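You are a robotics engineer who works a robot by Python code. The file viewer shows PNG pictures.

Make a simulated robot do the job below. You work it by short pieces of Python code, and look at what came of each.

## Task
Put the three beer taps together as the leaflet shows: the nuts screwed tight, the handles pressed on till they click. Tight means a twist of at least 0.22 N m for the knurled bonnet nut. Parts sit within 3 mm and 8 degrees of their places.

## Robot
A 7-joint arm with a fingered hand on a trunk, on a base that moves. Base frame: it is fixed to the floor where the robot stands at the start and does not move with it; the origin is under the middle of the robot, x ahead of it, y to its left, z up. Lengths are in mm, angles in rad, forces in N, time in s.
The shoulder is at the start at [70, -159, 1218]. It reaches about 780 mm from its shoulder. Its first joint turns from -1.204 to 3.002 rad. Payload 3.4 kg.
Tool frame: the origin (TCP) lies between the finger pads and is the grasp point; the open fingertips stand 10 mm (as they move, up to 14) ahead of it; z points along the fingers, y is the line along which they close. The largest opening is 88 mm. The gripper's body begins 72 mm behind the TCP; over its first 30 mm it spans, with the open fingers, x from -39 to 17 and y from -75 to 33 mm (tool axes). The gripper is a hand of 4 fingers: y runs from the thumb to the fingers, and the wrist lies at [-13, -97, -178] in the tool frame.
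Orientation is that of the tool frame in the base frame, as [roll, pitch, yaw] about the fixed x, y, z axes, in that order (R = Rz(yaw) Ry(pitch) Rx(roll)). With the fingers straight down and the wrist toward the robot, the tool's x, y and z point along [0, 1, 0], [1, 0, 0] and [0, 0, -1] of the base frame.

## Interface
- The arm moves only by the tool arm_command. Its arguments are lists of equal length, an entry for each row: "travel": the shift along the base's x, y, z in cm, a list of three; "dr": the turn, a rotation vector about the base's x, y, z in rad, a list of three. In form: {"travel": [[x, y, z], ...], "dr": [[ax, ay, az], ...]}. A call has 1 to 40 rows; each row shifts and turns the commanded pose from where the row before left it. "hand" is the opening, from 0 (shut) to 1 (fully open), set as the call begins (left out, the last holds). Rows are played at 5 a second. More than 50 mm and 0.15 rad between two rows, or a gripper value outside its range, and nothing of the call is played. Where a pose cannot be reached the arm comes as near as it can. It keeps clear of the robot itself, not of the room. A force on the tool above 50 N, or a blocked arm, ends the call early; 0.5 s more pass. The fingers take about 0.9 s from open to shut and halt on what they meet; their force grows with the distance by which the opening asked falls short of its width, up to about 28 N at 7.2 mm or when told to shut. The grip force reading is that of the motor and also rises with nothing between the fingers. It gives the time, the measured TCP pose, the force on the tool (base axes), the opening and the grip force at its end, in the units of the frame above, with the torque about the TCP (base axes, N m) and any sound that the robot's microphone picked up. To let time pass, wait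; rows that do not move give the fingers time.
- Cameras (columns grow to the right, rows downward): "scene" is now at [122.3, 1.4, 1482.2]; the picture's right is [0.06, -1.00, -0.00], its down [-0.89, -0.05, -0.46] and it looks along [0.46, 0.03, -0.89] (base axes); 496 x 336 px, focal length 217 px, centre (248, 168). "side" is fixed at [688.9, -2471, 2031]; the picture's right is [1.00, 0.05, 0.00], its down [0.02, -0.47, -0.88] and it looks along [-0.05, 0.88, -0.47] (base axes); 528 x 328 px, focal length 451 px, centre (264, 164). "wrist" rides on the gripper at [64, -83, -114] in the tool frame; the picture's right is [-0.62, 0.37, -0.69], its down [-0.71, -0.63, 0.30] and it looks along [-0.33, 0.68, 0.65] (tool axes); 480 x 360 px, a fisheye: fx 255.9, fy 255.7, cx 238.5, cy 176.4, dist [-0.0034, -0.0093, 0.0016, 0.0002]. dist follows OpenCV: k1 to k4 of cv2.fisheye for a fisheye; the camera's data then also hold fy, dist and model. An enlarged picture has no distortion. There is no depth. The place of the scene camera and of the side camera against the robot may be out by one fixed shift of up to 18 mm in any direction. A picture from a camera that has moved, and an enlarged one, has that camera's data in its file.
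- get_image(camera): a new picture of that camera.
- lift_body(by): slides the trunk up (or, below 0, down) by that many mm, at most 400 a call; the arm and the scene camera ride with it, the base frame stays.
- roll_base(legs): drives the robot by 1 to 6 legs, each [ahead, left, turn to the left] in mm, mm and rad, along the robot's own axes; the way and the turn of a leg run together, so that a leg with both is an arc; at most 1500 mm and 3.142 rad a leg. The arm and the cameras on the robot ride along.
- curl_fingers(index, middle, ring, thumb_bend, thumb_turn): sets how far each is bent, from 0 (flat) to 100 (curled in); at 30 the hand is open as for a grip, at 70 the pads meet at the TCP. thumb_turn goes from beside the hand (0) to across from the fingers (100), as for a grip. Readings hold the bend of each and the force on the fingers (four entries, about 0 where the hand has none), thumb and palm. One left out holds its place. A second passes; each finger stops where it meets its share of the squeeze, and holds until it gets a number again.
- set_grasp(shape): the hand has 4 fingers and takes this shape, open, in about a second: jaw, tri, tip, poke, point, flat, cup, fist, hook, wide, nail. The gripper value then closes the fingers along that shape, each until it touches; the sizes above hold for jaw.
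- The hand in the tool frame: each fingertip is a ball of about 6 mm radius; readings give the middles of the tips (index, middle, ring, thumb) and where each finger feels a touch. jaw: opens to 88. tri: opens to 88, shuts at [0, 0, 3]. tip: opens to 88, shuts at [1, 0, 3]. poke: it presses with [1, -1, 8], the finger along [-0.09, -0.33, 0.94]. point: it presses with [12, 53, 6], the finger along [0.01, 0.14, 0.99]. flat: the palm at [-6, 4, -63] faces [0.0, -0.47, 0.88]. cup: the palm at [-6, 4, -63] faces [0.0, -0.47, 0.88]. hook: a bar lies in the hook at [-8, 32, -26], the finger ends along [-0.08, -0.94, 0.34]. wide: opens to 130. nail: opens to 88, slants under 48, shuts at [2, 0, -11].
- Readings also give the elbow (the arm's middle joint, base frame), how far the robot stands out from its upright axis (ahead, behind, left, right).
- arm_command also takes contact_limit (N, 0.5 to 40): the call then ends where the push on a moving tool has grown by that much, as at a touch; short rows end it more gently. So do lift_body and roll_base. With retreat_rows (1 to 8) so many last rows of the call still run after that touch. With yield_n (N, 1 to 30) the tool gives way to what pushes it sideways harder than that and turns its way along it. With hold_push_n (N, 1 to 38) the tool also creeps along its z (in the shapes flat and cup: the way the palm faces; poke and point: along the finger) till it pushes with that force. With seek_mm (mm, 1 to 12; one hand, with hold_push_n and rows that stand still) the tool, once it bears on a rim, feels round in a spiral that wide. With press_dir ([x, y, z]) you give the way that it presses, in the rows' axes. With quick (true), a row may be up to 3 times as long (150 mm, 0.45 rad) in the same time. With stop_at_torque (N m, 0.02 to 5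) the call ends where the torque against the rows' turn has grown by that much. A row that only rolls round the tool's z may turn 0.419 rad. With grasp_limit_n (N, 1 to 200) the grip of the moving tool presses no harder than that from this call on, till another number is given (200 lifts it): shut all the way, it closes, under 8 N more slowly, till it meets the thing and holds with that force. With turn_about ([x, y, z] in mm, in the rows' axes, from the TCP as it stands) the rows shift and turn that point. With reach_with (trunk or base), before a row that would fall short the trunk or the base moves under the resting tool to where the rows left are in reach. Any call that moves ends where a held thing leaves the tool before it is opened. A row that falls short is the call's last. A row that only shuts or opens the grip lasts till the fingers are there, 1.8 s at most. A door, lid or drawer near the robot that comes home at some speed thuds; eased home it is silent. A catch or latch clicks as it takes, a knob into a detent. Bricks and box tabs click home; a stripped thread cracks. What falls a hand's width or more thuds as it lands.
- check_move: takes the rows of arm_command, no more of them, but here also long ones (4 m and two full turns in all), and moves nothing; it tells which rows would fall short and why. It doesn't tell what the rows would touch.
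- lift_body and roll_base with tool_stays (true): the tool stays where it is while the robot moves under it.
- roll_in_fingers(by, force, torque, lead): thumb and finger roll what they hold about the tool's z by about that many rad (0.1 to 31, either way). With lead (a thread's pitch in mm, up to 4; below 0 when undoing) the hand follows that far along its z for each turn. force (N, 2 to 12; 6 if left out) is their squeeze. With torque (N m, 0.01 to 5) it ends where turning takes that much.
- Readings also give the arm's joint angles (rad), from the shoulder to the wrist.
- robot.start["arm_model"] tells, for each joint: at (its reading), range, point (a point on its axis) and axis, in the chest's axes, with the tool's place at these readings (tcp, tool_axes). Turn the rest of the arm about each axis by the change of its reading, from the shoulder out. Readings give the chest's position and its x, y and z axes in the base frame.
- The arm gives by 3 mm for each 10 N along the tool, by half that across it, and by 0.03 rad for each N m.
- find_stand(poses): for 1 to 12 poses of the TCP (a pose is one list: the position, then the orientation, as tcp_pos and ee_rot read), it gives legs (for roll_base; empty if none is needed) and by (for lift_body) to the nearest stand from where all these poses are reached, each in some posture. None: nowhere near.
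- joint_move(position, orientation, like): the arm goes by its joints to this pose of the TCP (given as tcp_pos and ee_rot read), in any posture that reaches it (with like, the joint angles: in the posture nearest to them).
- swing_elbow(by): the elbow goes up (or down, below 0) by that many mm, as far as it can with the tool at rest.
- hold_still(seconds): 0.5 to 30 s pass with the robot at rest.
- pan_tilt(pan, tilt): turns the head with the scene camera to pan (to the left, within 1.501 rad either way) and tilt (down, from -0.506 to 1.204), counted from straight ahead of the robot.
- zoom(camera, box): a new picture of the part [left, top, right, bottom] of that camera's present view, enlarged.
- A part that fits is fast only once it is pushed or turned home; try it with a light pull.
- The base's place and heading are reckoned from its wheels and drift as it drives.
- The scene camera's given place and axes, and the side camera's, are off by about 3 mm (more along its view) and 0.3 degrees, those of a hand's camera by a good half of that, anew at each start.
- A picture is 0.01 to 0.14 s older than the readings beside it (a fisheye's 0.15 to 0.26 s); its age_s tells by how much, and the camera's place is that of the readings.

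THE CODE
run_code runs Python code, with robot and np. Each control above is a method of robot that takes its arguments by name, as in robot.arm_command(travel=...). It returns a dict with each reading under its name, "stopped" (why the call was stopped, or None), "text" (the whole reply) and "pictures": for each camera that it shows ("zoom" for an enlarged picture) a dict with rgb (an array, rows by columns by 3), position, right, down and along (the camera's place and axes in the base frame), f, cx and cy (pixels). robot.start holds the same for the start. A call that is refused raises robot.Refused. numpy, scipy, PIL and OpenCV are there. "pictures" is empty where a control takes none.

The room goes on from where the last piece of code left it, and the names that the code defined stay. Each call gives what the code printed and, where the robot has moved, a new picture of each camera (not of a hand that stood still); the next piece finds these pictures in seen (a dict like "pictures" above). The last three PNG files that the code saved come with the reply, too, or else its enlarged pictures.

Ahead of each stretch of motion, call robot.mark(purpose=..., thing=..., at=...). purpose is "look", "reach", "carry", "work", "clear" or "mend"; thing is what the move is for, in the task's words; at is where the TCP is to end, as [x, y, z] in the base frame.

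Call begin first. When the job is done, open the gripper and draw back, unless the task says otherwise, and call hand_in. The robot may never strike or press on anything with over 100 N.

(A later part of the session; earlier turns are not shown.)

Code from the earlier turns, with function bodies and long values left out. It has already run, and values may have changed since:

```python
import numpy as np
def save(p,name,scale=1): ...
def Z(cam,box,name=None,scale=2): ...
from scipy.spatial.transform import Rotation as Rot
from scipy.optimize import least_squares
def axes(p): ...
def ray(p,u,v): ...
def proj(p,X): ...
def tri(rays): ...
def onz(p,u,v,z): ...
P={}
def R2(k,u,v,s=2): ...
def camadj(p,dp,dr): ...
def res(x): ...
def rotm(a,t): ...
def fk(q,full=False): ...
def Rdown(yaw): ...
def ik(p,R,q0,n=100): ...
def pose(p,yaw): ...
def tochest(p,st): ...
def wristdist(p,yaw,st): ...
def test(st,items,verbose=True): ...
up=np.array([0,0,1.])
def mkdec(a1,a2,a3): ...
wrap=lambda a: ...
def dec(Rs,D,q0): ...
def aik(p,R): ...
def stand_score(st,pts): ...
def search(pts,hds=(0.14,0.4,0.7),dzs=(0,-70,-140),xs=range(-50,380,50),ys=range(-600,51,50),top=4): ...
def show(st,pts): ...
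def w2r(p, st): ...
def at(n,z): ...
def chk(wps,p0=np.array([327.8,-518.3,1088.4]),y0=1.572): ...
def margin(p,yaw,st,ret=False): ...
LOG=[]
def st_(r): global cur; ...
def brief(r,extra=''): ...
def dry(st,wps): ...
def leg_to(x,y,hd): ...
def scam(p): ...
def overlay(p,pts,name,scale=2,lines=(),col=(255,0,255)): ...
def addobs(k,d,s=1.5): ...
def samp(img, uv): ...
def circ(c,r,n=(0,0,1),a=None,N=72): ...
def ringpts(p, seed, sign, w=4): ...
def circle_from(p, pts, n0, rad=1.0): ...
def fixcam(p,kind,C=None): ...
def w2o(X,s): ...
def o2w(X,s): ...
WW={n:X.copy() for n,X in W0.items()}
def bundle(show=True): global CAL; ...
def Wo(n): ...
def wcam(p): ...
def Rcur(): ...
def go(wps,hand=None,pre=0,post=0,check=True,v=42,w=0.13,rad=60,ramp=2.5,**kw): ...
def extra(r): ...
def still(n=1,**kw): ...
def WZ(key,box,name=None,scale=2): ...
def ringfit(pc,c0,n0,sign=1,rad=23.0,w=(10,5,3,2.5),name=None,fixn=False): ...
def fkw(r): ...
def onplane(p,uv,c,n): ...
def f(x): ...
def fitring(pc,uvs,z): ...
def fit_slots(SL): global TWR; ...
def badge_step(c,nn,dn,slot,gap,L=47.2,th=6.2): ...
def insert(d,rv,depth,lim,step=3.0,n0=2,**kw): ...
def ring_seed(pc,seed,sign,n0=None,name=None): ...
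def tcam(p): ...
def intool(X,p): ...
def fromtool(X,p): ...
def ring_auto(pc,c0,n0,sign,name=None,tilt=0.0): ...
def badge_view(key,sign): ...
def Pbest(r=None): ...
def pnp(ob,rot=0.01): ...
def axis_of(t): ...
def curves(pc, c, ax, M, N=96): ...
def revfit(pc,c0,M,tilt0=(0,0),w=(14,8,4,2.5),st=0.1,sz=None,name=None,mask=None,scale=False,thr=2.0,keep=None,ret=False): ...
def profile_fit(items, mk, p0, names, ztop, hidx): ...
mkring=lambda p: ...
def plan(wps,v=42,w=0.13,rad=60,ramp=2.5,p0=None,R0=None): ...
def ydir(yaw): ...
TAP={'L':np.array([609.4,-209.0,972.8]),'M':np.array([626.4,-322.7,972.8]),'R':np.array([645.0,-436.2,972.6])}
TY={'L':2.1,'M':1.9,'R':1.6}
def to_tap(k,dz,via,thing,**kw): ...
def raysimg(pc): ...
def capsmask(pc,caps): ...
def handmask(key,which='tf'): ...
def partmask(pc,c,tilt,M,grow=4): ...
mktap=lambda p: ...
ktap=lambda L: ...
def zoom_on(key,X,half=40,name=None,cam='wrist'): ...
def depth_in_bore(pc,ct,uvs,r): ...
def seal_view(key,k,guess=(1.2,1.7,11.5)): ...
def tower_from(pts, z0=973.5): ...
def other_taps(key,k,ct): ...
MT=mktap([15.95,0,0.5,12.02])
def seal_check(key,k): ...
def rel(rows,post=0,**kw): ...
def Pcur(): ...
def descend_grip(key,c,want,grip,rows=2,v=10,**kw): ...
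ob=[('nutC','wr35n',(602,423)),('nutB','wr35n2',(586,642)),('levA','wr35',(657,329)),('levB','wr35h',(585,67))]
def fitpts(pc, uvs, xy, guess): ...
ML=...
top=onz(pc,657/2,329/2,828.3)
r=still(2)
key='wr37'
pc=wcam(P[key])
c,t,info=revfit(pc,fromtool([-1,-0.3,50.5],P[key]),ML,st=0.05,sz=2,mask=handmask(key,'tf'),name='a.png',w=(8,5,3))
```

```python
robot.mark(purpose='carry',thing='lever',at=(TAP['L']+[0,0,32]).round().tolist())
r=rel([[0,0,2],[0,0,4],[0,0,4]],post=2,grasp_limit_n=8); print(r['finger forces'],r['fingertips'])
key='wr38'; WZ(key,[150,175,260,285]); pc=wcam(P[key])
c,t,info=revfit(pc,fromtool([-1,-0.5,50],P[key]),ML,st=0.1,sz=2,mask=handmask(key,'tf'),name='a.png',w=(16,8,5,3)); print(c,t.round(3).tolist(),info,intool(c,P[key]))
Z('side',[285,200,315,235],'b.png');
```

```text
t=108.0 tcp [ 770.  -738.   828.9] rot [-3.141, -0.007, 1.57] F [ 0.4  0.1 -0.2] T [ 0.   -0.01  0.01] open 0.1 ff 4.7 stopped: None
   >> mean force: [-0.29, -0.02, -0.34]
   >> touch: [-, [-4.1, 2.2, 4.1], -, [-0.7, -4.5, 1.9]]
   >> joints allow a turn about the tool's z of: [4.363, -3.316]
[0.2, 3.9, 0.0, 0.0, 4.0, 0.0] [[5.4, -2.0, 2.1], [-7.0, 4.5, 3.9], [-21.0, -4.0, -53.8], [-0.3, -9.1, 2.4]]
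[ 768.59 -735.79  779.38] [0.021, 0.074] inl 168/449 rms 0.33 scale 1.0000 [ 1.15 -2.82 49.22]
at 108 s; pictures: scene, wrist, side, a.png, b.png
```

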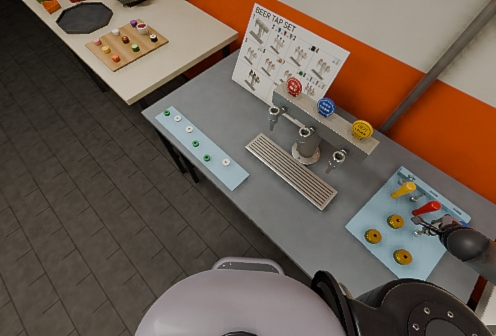

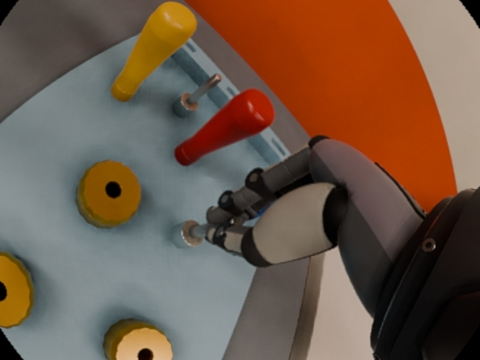

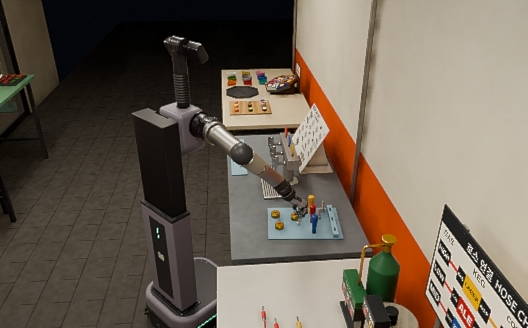

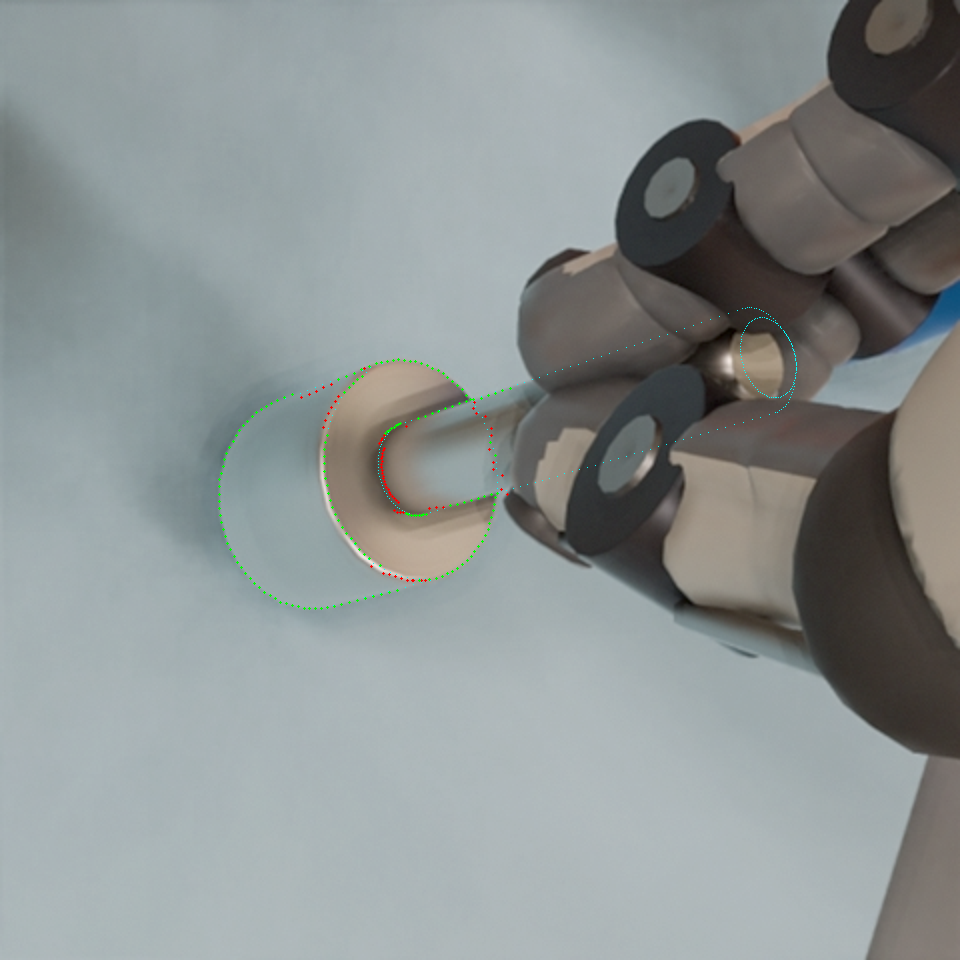

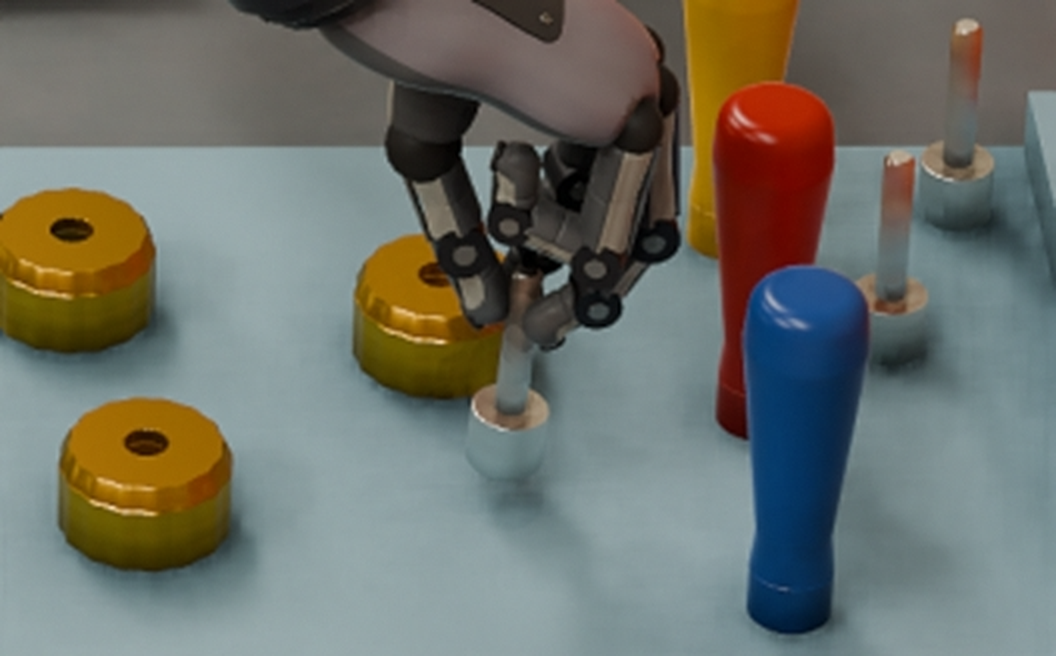

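```python
TAP={'L':np.array([609.6,-208.3,974.0]),'M':np.array([627.0,-322.2,974.0]),'R':np.array([644.5,-435.8,974.0])}
def plumb(yaw,a_t):
    R=Rot.from_matrix(Rdown(yaw)); a=R.apply(a_t); ax=np.cross(a,up); s=np.linalg.norm(ax)
    return Rot.from_rotvec(ax/(s+1e-12)*np.arcsin(min(1,s)))*R
def carry(k,base_t,a_t,gap,via,thing,zend,lift=60,over=25,yaw=None,**kw):
    Rg=plumb(TY[k] if yaw is None else yaw,a_t); h=TAP[k]+[0,0,gap]-Rg.apply(base_t); p=Pcur()
    robot.mark(purpose='carry',thing=thing,at=(h-[0,0,gap-zend]).round().tolist())
    return go([(p+[0,0,lift],Rcur())]+via+[(h+[0,0,over],Rg),(h,Rg)],post=3,**kw)
a_t=tcam(P[key])[1].T@axis_of(t); b_t=intool(c,P[key])
r=carry('L',b_t,a_t,9,[((770,-640,1010),1.5),((672,-450,1060),1.6)],'lever',-18,lift=90,v=36)
print(r['finger forces'],r['fingertips'])
def lever_view(key,k,b_t,a_t):
    WZ(key,[125,175,255,305]); pc=wcam(P[key]); a=tcam(P[key])[1]@a_t
    c,t,info=revfit(pc,fromtool(b_t,P[key]),ML,tilt0=(-a[1],a[0]),st=0.1,sz=2,mask=handmask(key,'tf'),name='a.png',w=(16,8,5,3)); print('lever',c,t.round(3).tolist(),info,intool(c,P[key]))
    msk=handmask(key)|partmask(pc,c,t,ML)
    ct,t2,info=revfit(pc,TAP[k],MT,st=0.004,sz=4,mask=msk,keep=ktap,name='b.png',w=(16,10,5,3)); print('tap',ct,info,ct-c)
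    T_=other_taps(key,k,ct); print(T_[k],T_[k]-c)
    return pc,c,t,T_[k]
pc,c,t,ct=lever_view('wr39','L',b_t,a_t); Z('side',[255,120,295,160],'c.png');
```

```text
rows 26 t=114.2 tcp [ 608.2 -210.2 1032.1] rot [3.068, 0.02, 2.099] F [ 0.  -0.2 -0.5] T [-0.01 -0.01  0.01] open 0.1 ff 8.1 stopped: None
   >> mean force: [0.09, -0.17, 0.03]
   >> joints allow a turn about the tool's z of: [1.745, -1.047]
   >> heard: thud
[0.0, 0.1, 0.2, 0.1, 0.0, 0.0] [[6.0, -0.6, 2.2], [-8.6, -0.5, 2.5], [-20.4, -2.5, -55.3], [-0.7, -3.3, 0.9]]
lever [ 608.08 -209.19  984.06] [0.03, -0.017] inl 56/424 rms 0.43 scale 1.0000 [ 1.68 -3.21 49.03]
tap [ 608.53 -209.88  974.55] inl 89/214 rms 0.32 scale 1.0000 [ 0.46 -0.69 -9.51]
tower [ 626.22 -323.71  973.5 ] [  0.  -0. 148.] res 0.0
[ 609.26 -209.97  973.5 ] [  1.18  -0.78 -10.56]
at 114 s; pictures: scene, wrist, side, a.png, b.png, c.png
```

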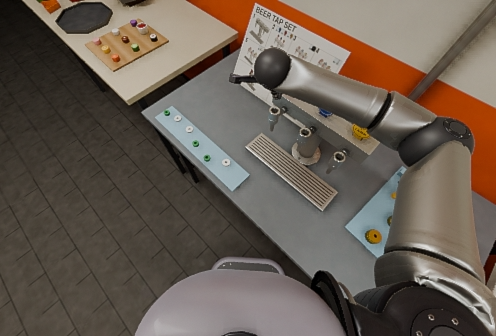

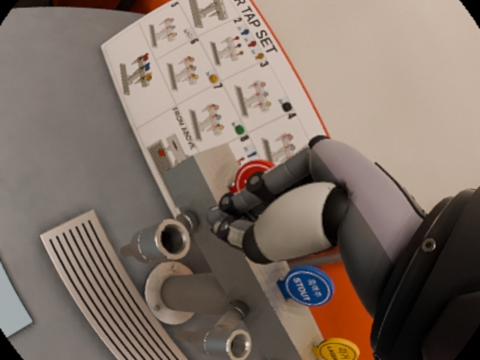

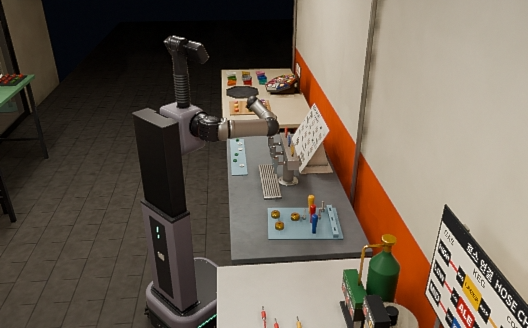

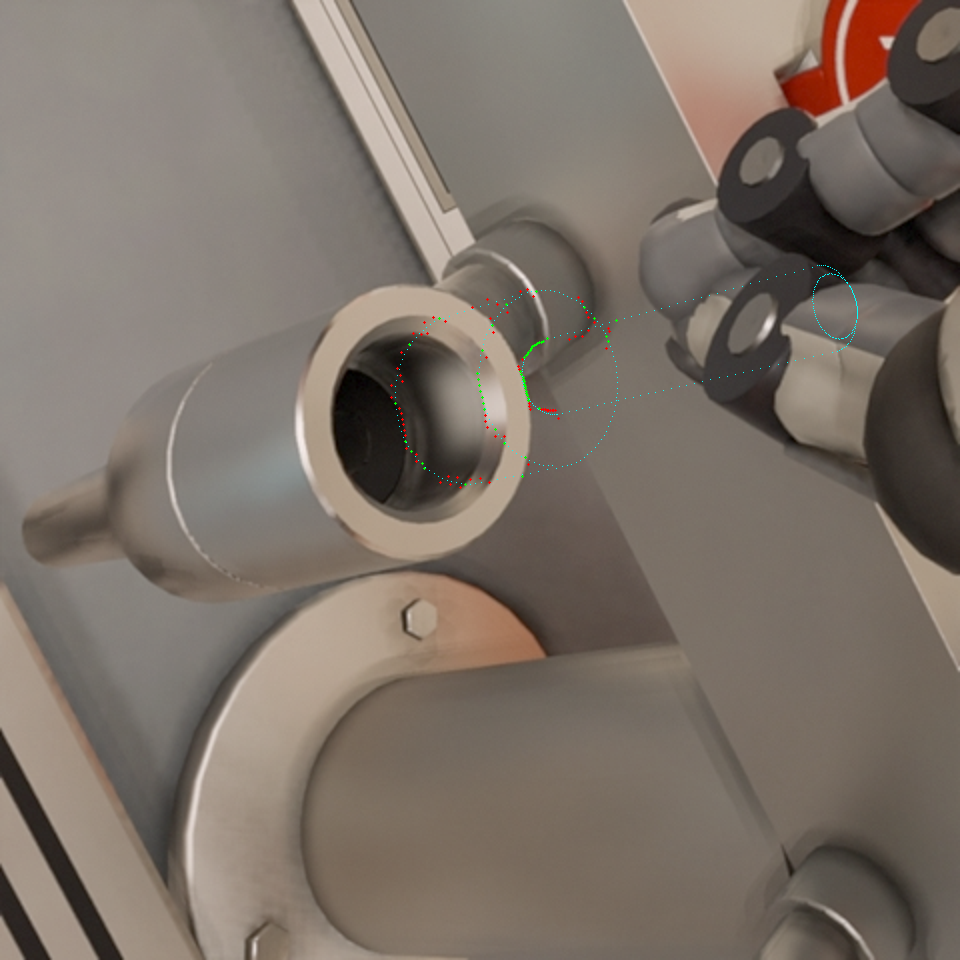

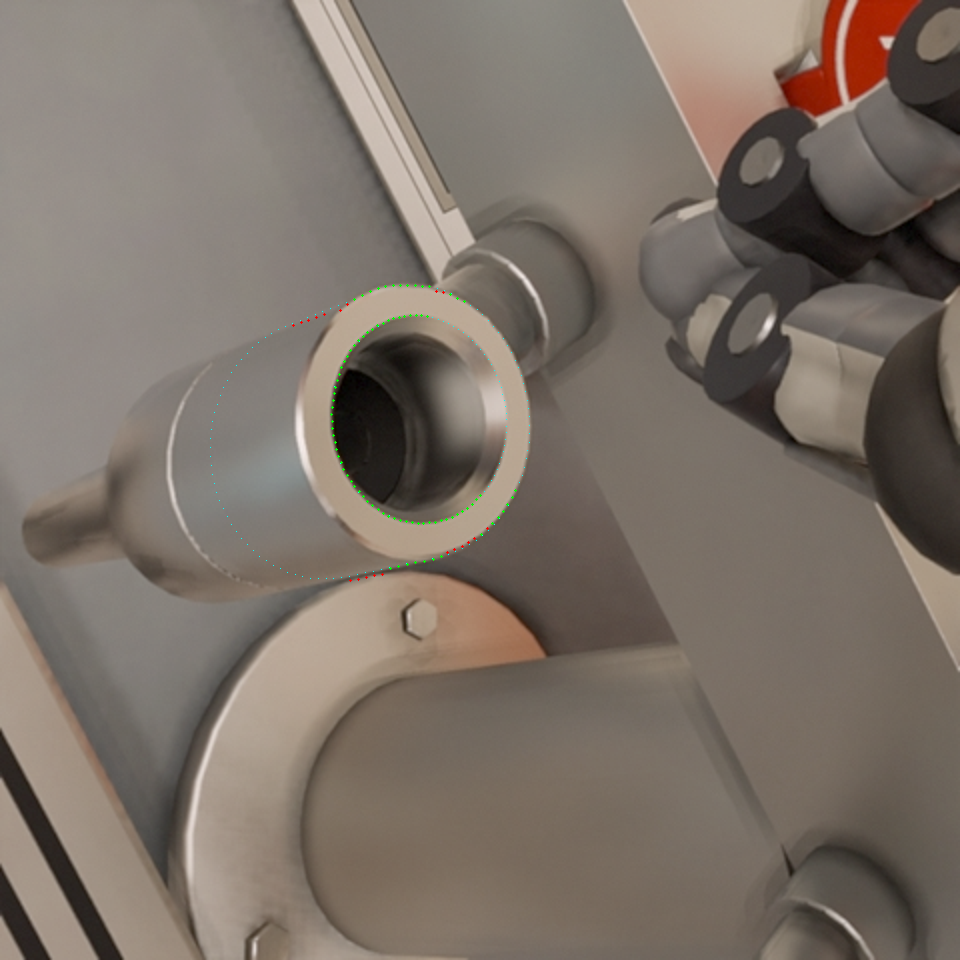

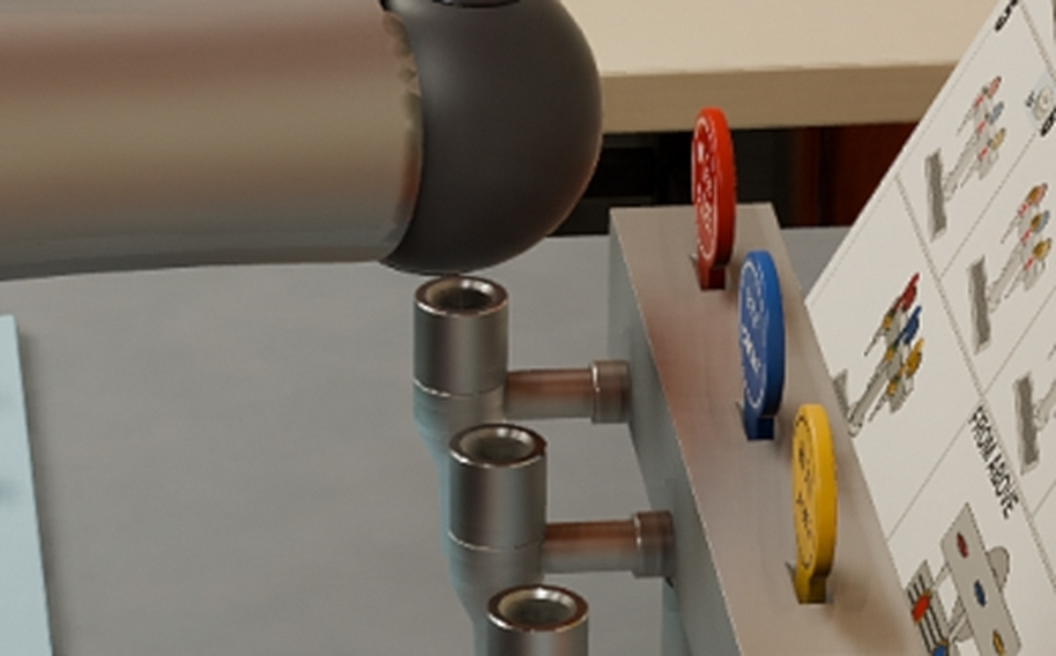

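```python
P['sd40']=Z('side',[262,187,350,243],'a.png'); Z('side',[215,130,365,265],'b.png'); P['sd40b']=Z('side',[285,200,320,232],'c.png')
print(LOG[-1]['text'])
```

```text
time_s: 114.2
tcp_pos: [608.2, -210.2, 1032.1]
ee_rot: [3.068, 0.02, 2.099]
contact_force: [0.0, -0.2, -0.5]
mean force: [0.09, -0.17, 0.03]
wrist_torque: [-0.01, -0.01, 0.01]
opening: 0.1
finger_force: 8.1
shape: tri
bend: [71.0, 72.0, 100.0, 68.0, 100.0]
finger forces: [0.0, 0.1, 0.2, 0.1, 0.0, 0.0]
fingertips: [[6.0, -0.6, 2.2], [-8.6, -0.5, 2.5], [-20.4, -2.5, -55.3], [-0.7, -3.3, 0.9]]
joint angles: [1.44, 0.555, 1.682, 1.71, 0.747, 1.574, -1.684]
elbow: [617.6, -548.2, 1188.0]
joints allow a turn about the tool's z of: [1.745, -1.047]
trunk travel left (down, up): [-843.0, -3.0]
robot x, y, heading: [193.5, -614.9, 0.87]
stands out: [606.0, 229.0, 255.0, 347.0]
chest position: [195.6, -610.7, 1220.3]
chest axes: [[0.6463, 0.7631, -0.0008], [-0.7631, 0.6463, 0.0009], [0.0012, 0.0, 1.0]]
head pan, tilt: [0.056, 1.091]
heard: thud
at 114 s; pictures: a.png, b.png, c.png
```

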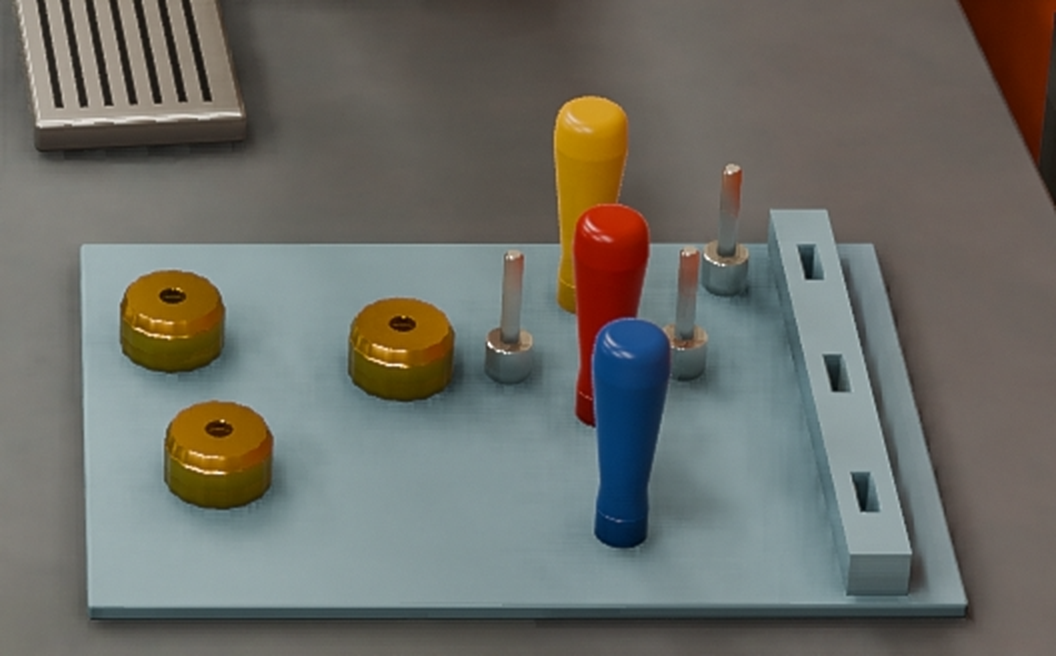

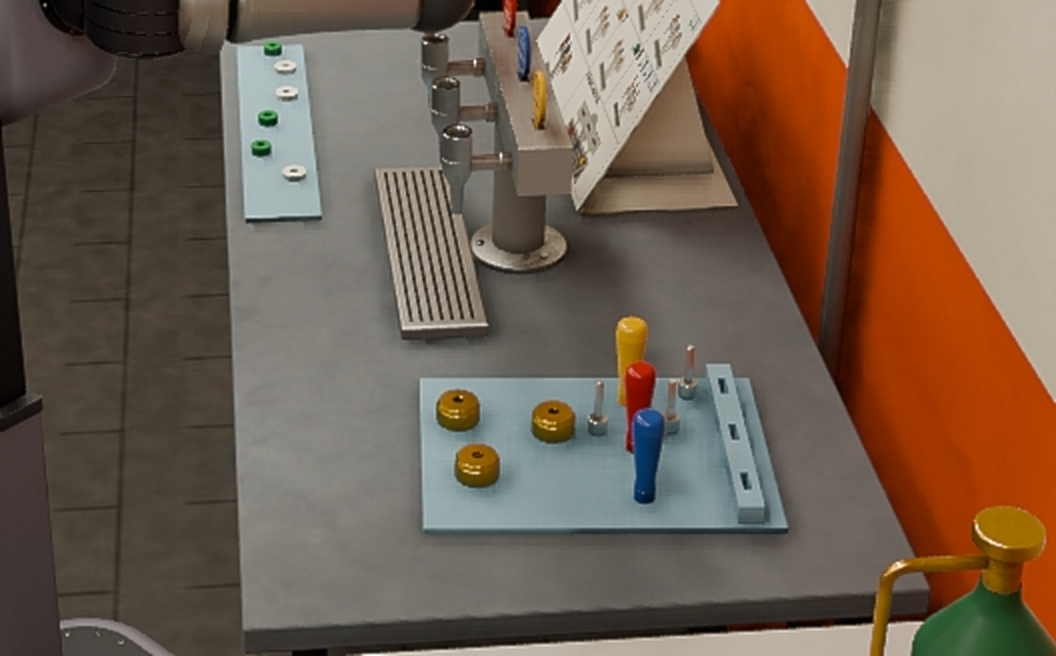

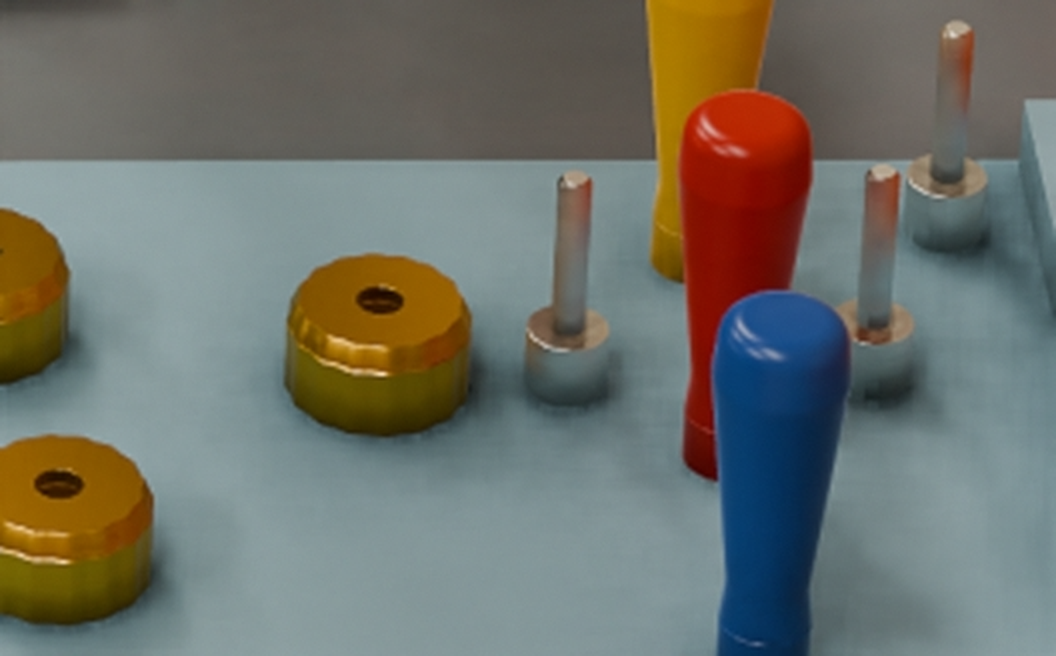

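```python
ps=fixcam(P['sd40'],'sd'); X=onz(ps,513/2,256/2,826.4); ref=onz(ps,689/2,252/2,826.4)
WW['levA']=WW['levB']+(X-ref); print(Wo('levA'))
g=np.r_[Wo('levC')[:2],821]
robot.mark(purpose='mend',thing='lever',at=g.round().tolist())
r=st_(robot.set_grasp(shape='tip')); print(r['fingertips'],r['bend'])
p=Pcur()
robot.mark(purpose='reach',thing='lever',at=g.round().tolist())
r=go([(p+[5,-40,25],None),((680,-470,1050),1.6),((850,-580,1000),1.2),(g+[0,0,80],1.1),(g+[0,0,24],1.1)],rad=60,post=3,hand=0.25)
print(r['fingertips'],r['joint angles'])
key='wr41'; WZ(key,[125,180,255,300],'a.png'); pc=wcam(P[key])
c,t,info=revfit(pc,Wo('levC')-[0,0,57],ML,st=0.003,sz=3,mask=handmask(key,'t'),name='b.png',w=(20,10,5,3)); print(c,t.round(3).tolist(),info,intool(c,P[key]))
Z('side',[290,180,340,230],'c.png');
```

```text
[ 794.58 -673.5   825.23]
[[1.2, 48.2, 3.3], [-8.3, -3.3, -38.4], [-21.1, -5.9, -47.1], [0.3, -46.2, 1.8]] [31.0, 92.0, 96.0, 32.0, 98.0]
rows 22 t=119.6 tcp [ 886.  -601.7  844.9] rot [-3.137, 0.006, 1.104] F [-0.5  0.4 -0.3] T [0.   0.01 0.05] open 21.1 ff 0.0 stopped: None
   >> mean force: [-0.08, -0.31, 0.12]
   >> joints allow a turn about the tool's z of: [1.047, -0.873]
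[[-0.6, 16.9, 3.8], [-7.2, -3.0, -39.2], [-20.4, -6.1, -45.9], [0.0, -16.9, 2.9]] [1.047, 1.279, 1.588, 1.339, 0.796, 1.079, -1.377]
[ 887.55 -605.52  769.36] [-0.0, 0.0] inl 200/400 rms 0.39 scale 1.0000 [-1.54  2.31 76.36]
at 120 s; pictures: scene, wrist, side, a.png, b.png, c.png
```

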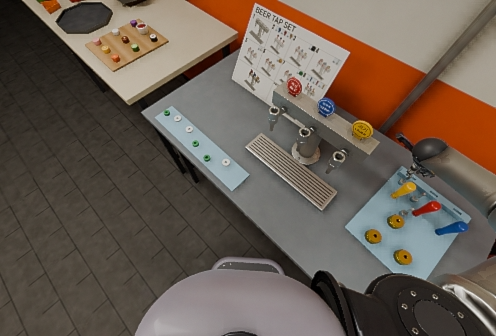

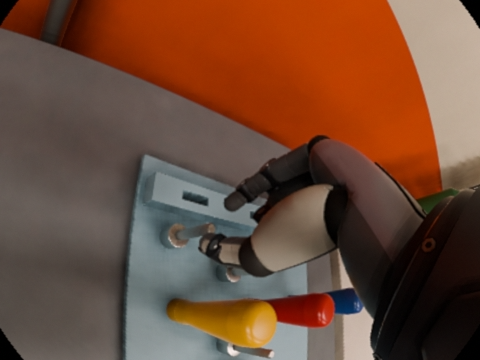

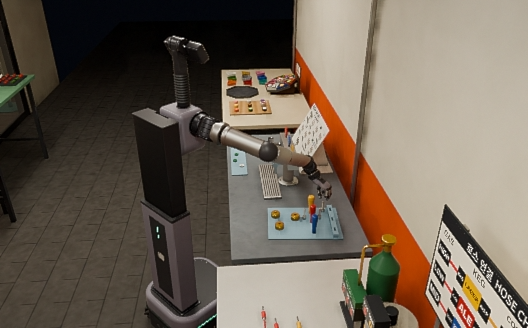

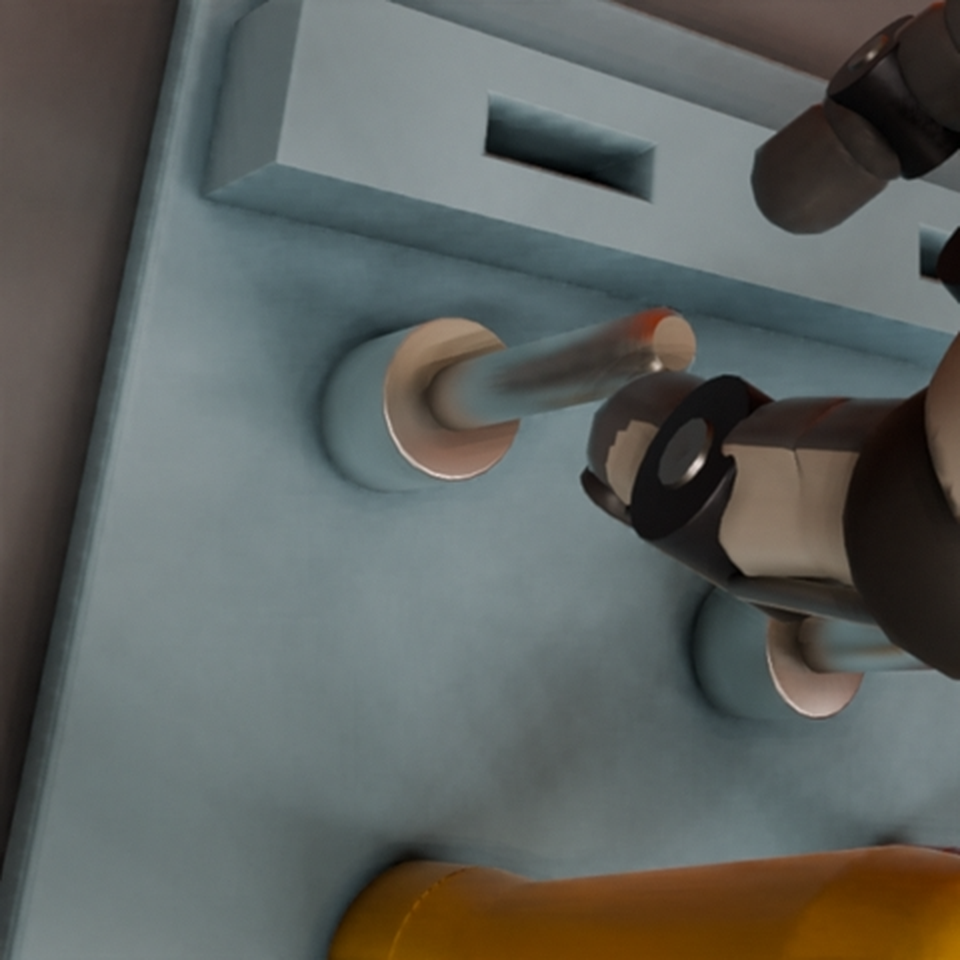

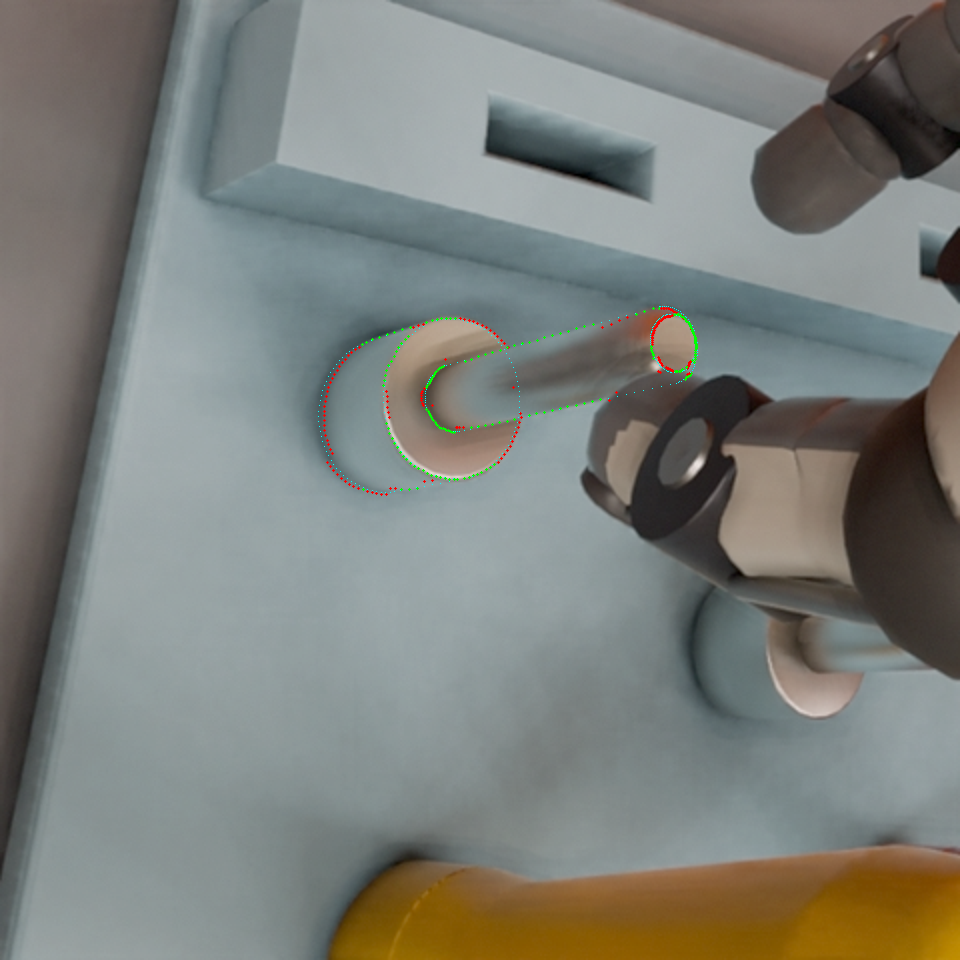

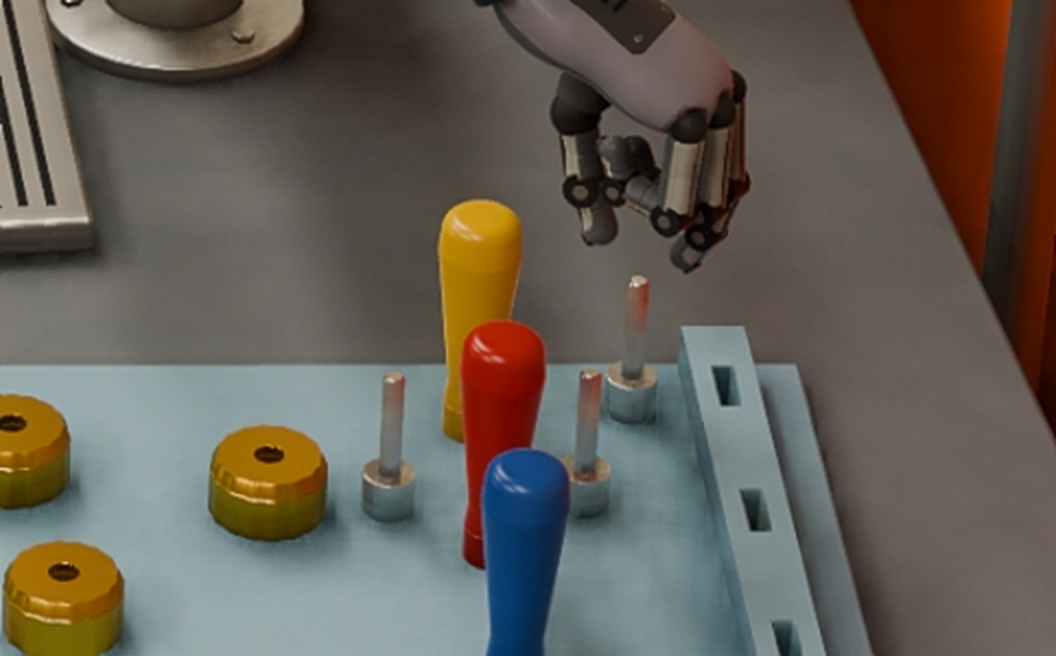

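```python
def ballfit(key,uvs):
    pc=wcam(P[key]); D=np.array([ray(pc,u/2,v/2)[1] for u,v in uvs]); o=np.array(pc['position'])
    s=least_squares(lambda a:np.arccos(np.clip(D@(a[:3]/np.linalg.norm(a[:3])),-1,1))*1e3-a[3],np.r_[D.mean(0),35]); d=s.x[:3]/np.linalg.norm(s.x[:3])
    t,R=tcam(P[key]); ot=R.T@(o-t); dt=R.T@d
    for z in (2,3,4): L=(z-ot[2])/dt[2]; print('  z',z,ot+dt*L,'radius',round(L*s.x[3]/1e3,2))
print('index'); ballfit('wr41',[(757,152),(752,180),(759,208),(778,227),(806,234),(833,226)])
print('thumb'); ballfit('wr41',[(588,448),(594,415),(612,394),(636,379),(664,372),(592,475)])
for z in (826,827.4,829): print(z,intool(onz(pc,674/2,342/2,z),P[key]))
for sz_,z0 in ((0.01,768),(0.01,769.4),(0.01,771)):
    c_,t_,info=revfit(pc,np.r_[onz(pc,674/2,342/2,z0+58)[:2],z0],ML,st=0.003,sz=sz_,mask=handmask(key,'t'),w=(5,3)); print(z0,info)
ob=[('levC','wr41',(674,342))]
pA=zoom_on('wr41a',Wo('levA'),30,'a.png'); pB=zoom_on('wr41b',Wo('levB')-[0,0,40],30,'b.png')
```

```text
index
  z 2 [ 2.94 16.39  2.  ] radius 5.55
  z 3 [ 2.39 17.25  3.  ] radius 5.6
  z 4 [ 1.84 18.1   4.  ] radius 5.65
thumb
  z 2 [  2.59 -16.7    2.  ] radius 6.33
  z 3 [  2.04 -16.13   3.  ] radius 6.38
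  z 4 [  1.49 -15.56   4.  ] radius 6.44
826 [-2.52  3.21 19.72]
827.4 [-1.8   2.31 18.32]
829 [-0.97  1.28 16.71]
768 inl 239/400 rms 0.43 scale 1.0000
769.4 inl 203/400 rms 0.39 scale 1.0000
771 inl 188/400 rms 0.41 scale 1.0000
at 120 s; pictures: a.png, b.png
```

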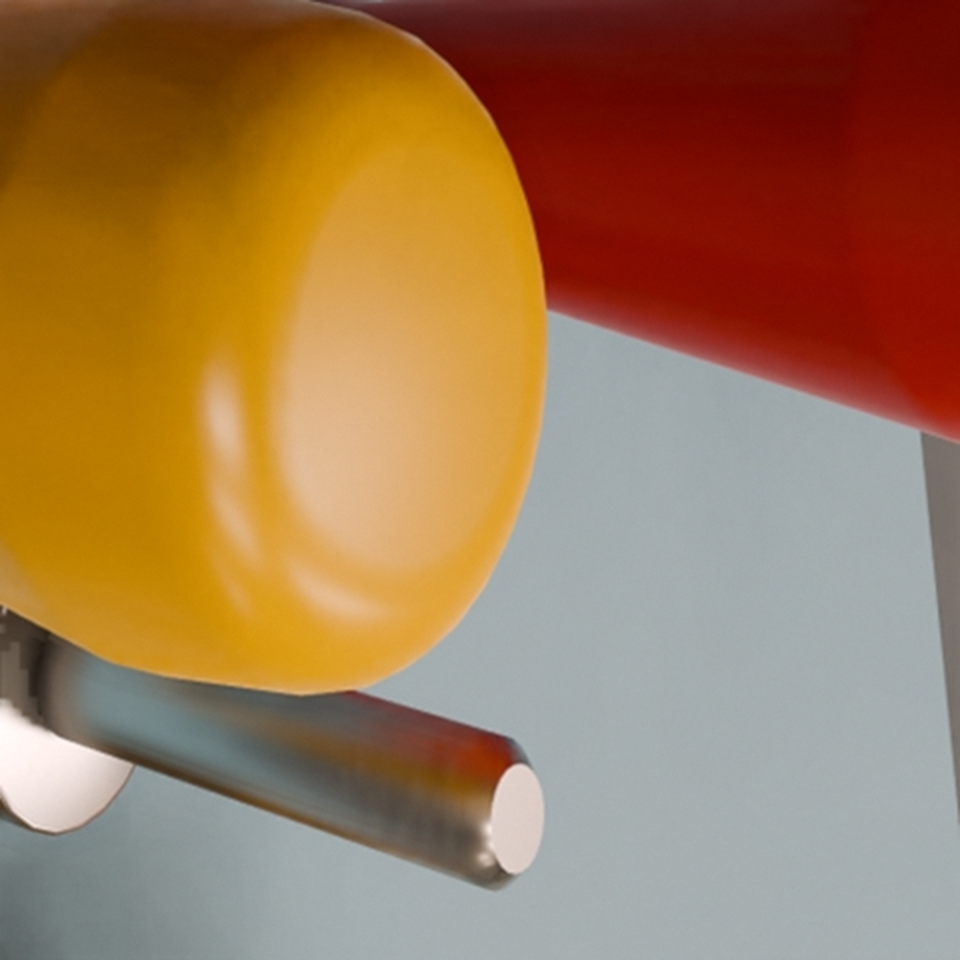

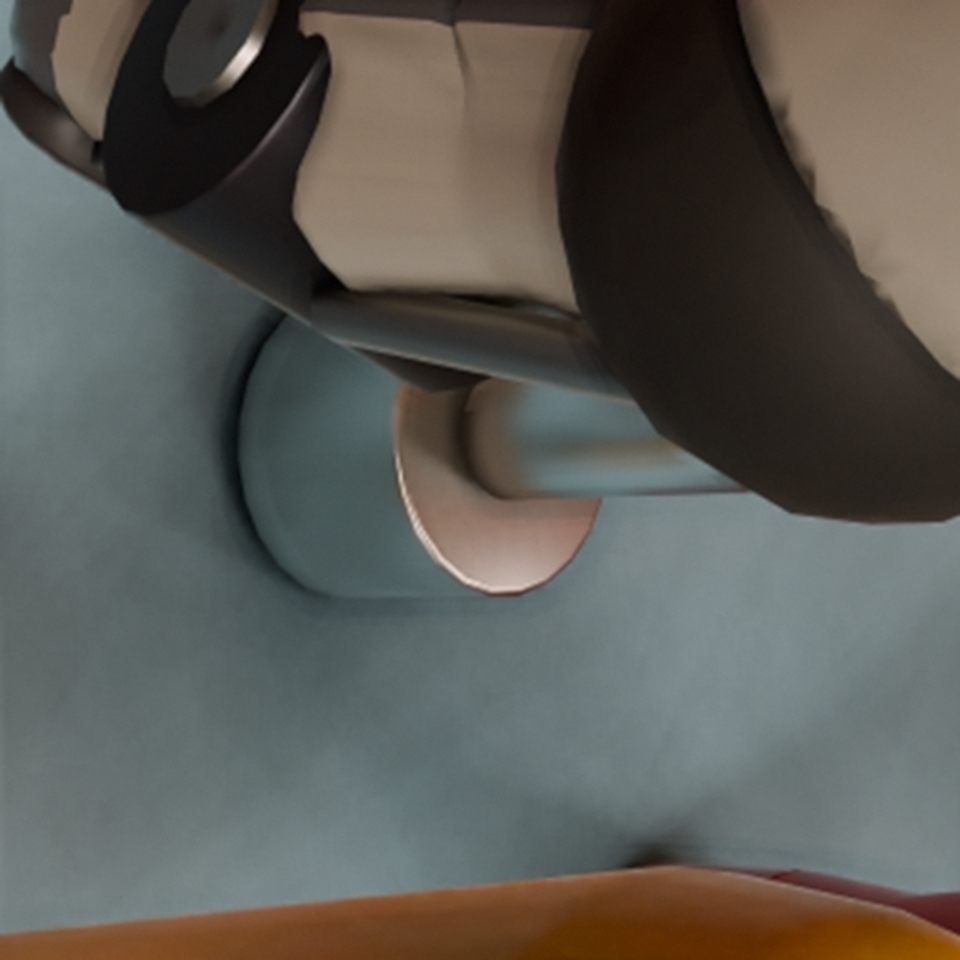

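```python
for z in (826,827.4,829):
    a,e=fitring(pB,[(395,420),(400,490),(430,555),(470,587),(505,596),(550,585),(590,535),(600,500)],z-42.2); tp=onz(pc,674/2,342/2,z); print(z,a,np.linalg.norm(a[:2]-tp[:2]).round(2),onz(pA,517/2,818/2,z))
def descend(key,c,want,v=10,post=3,**kw):
    t,R=tcam(P[key]); d=c-R@np.array(want,float)-t
    tr,dr=plan([(d*[1,1,0.35],None),(d,Rcur())],v=v,ramp=1,rad=10,p0=np.zeros(3))
    r=st_(robot.arm_command(travel=tr+[[0,0,0]]*post,dr=dr+[[0,0,0]]*post,**kw)); brief(r,str(d)); return r
top=onz(pc,674/2,342/2,827.0)
r=descend('wr41',top,[1.9,0.8,-8.5])
key='wr42'; WZ(key,[160,180,260,280],'a.png'); pc=wcam(P[key])
c,t,info=revfit(pc,fromtool([1.9,0.8,49.5],P[key]),ML,st=0.003,sz=3,mask=handmask(key,'t'),name='b.png',w=(14,8,5,3)); print(c,t.round(3).tolist(),info,intool(c,P[key]),intool(c+[0,0,47],P[key]))
```

```text
826 [ 867.19 -669.12    9.57] 66.0 [ 795.4  -676.71  826.  ]
827.4 [ 867.   -667.82    9.5 ] 65.68 [ 795.9  -674.91  827.4 ]
829 [ 866.78 -666.33    9.41] 65.31 [ 796.47 -672.86  829.  ]
[ -0.31  -4.41 -27.2 ] t=121.3 tcp [ 887.  -606.7  817.1] rot [-3.137, 0.006, 1.104] F [-0.2 -0.1  0.3] T [ 0.01 -0.01  0.01] open 21.1 ff 0.1 stopped: None
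[ 887.29 -605.82  766.12] [0.0, -0.001] inl 177/448 rms 0.39 scale 1.0000 [ 1.21  1.58 51.01] [0.96 1.52 4.01]
at 121 s; pictures: scene, wrist, side, a.png, b.png
```

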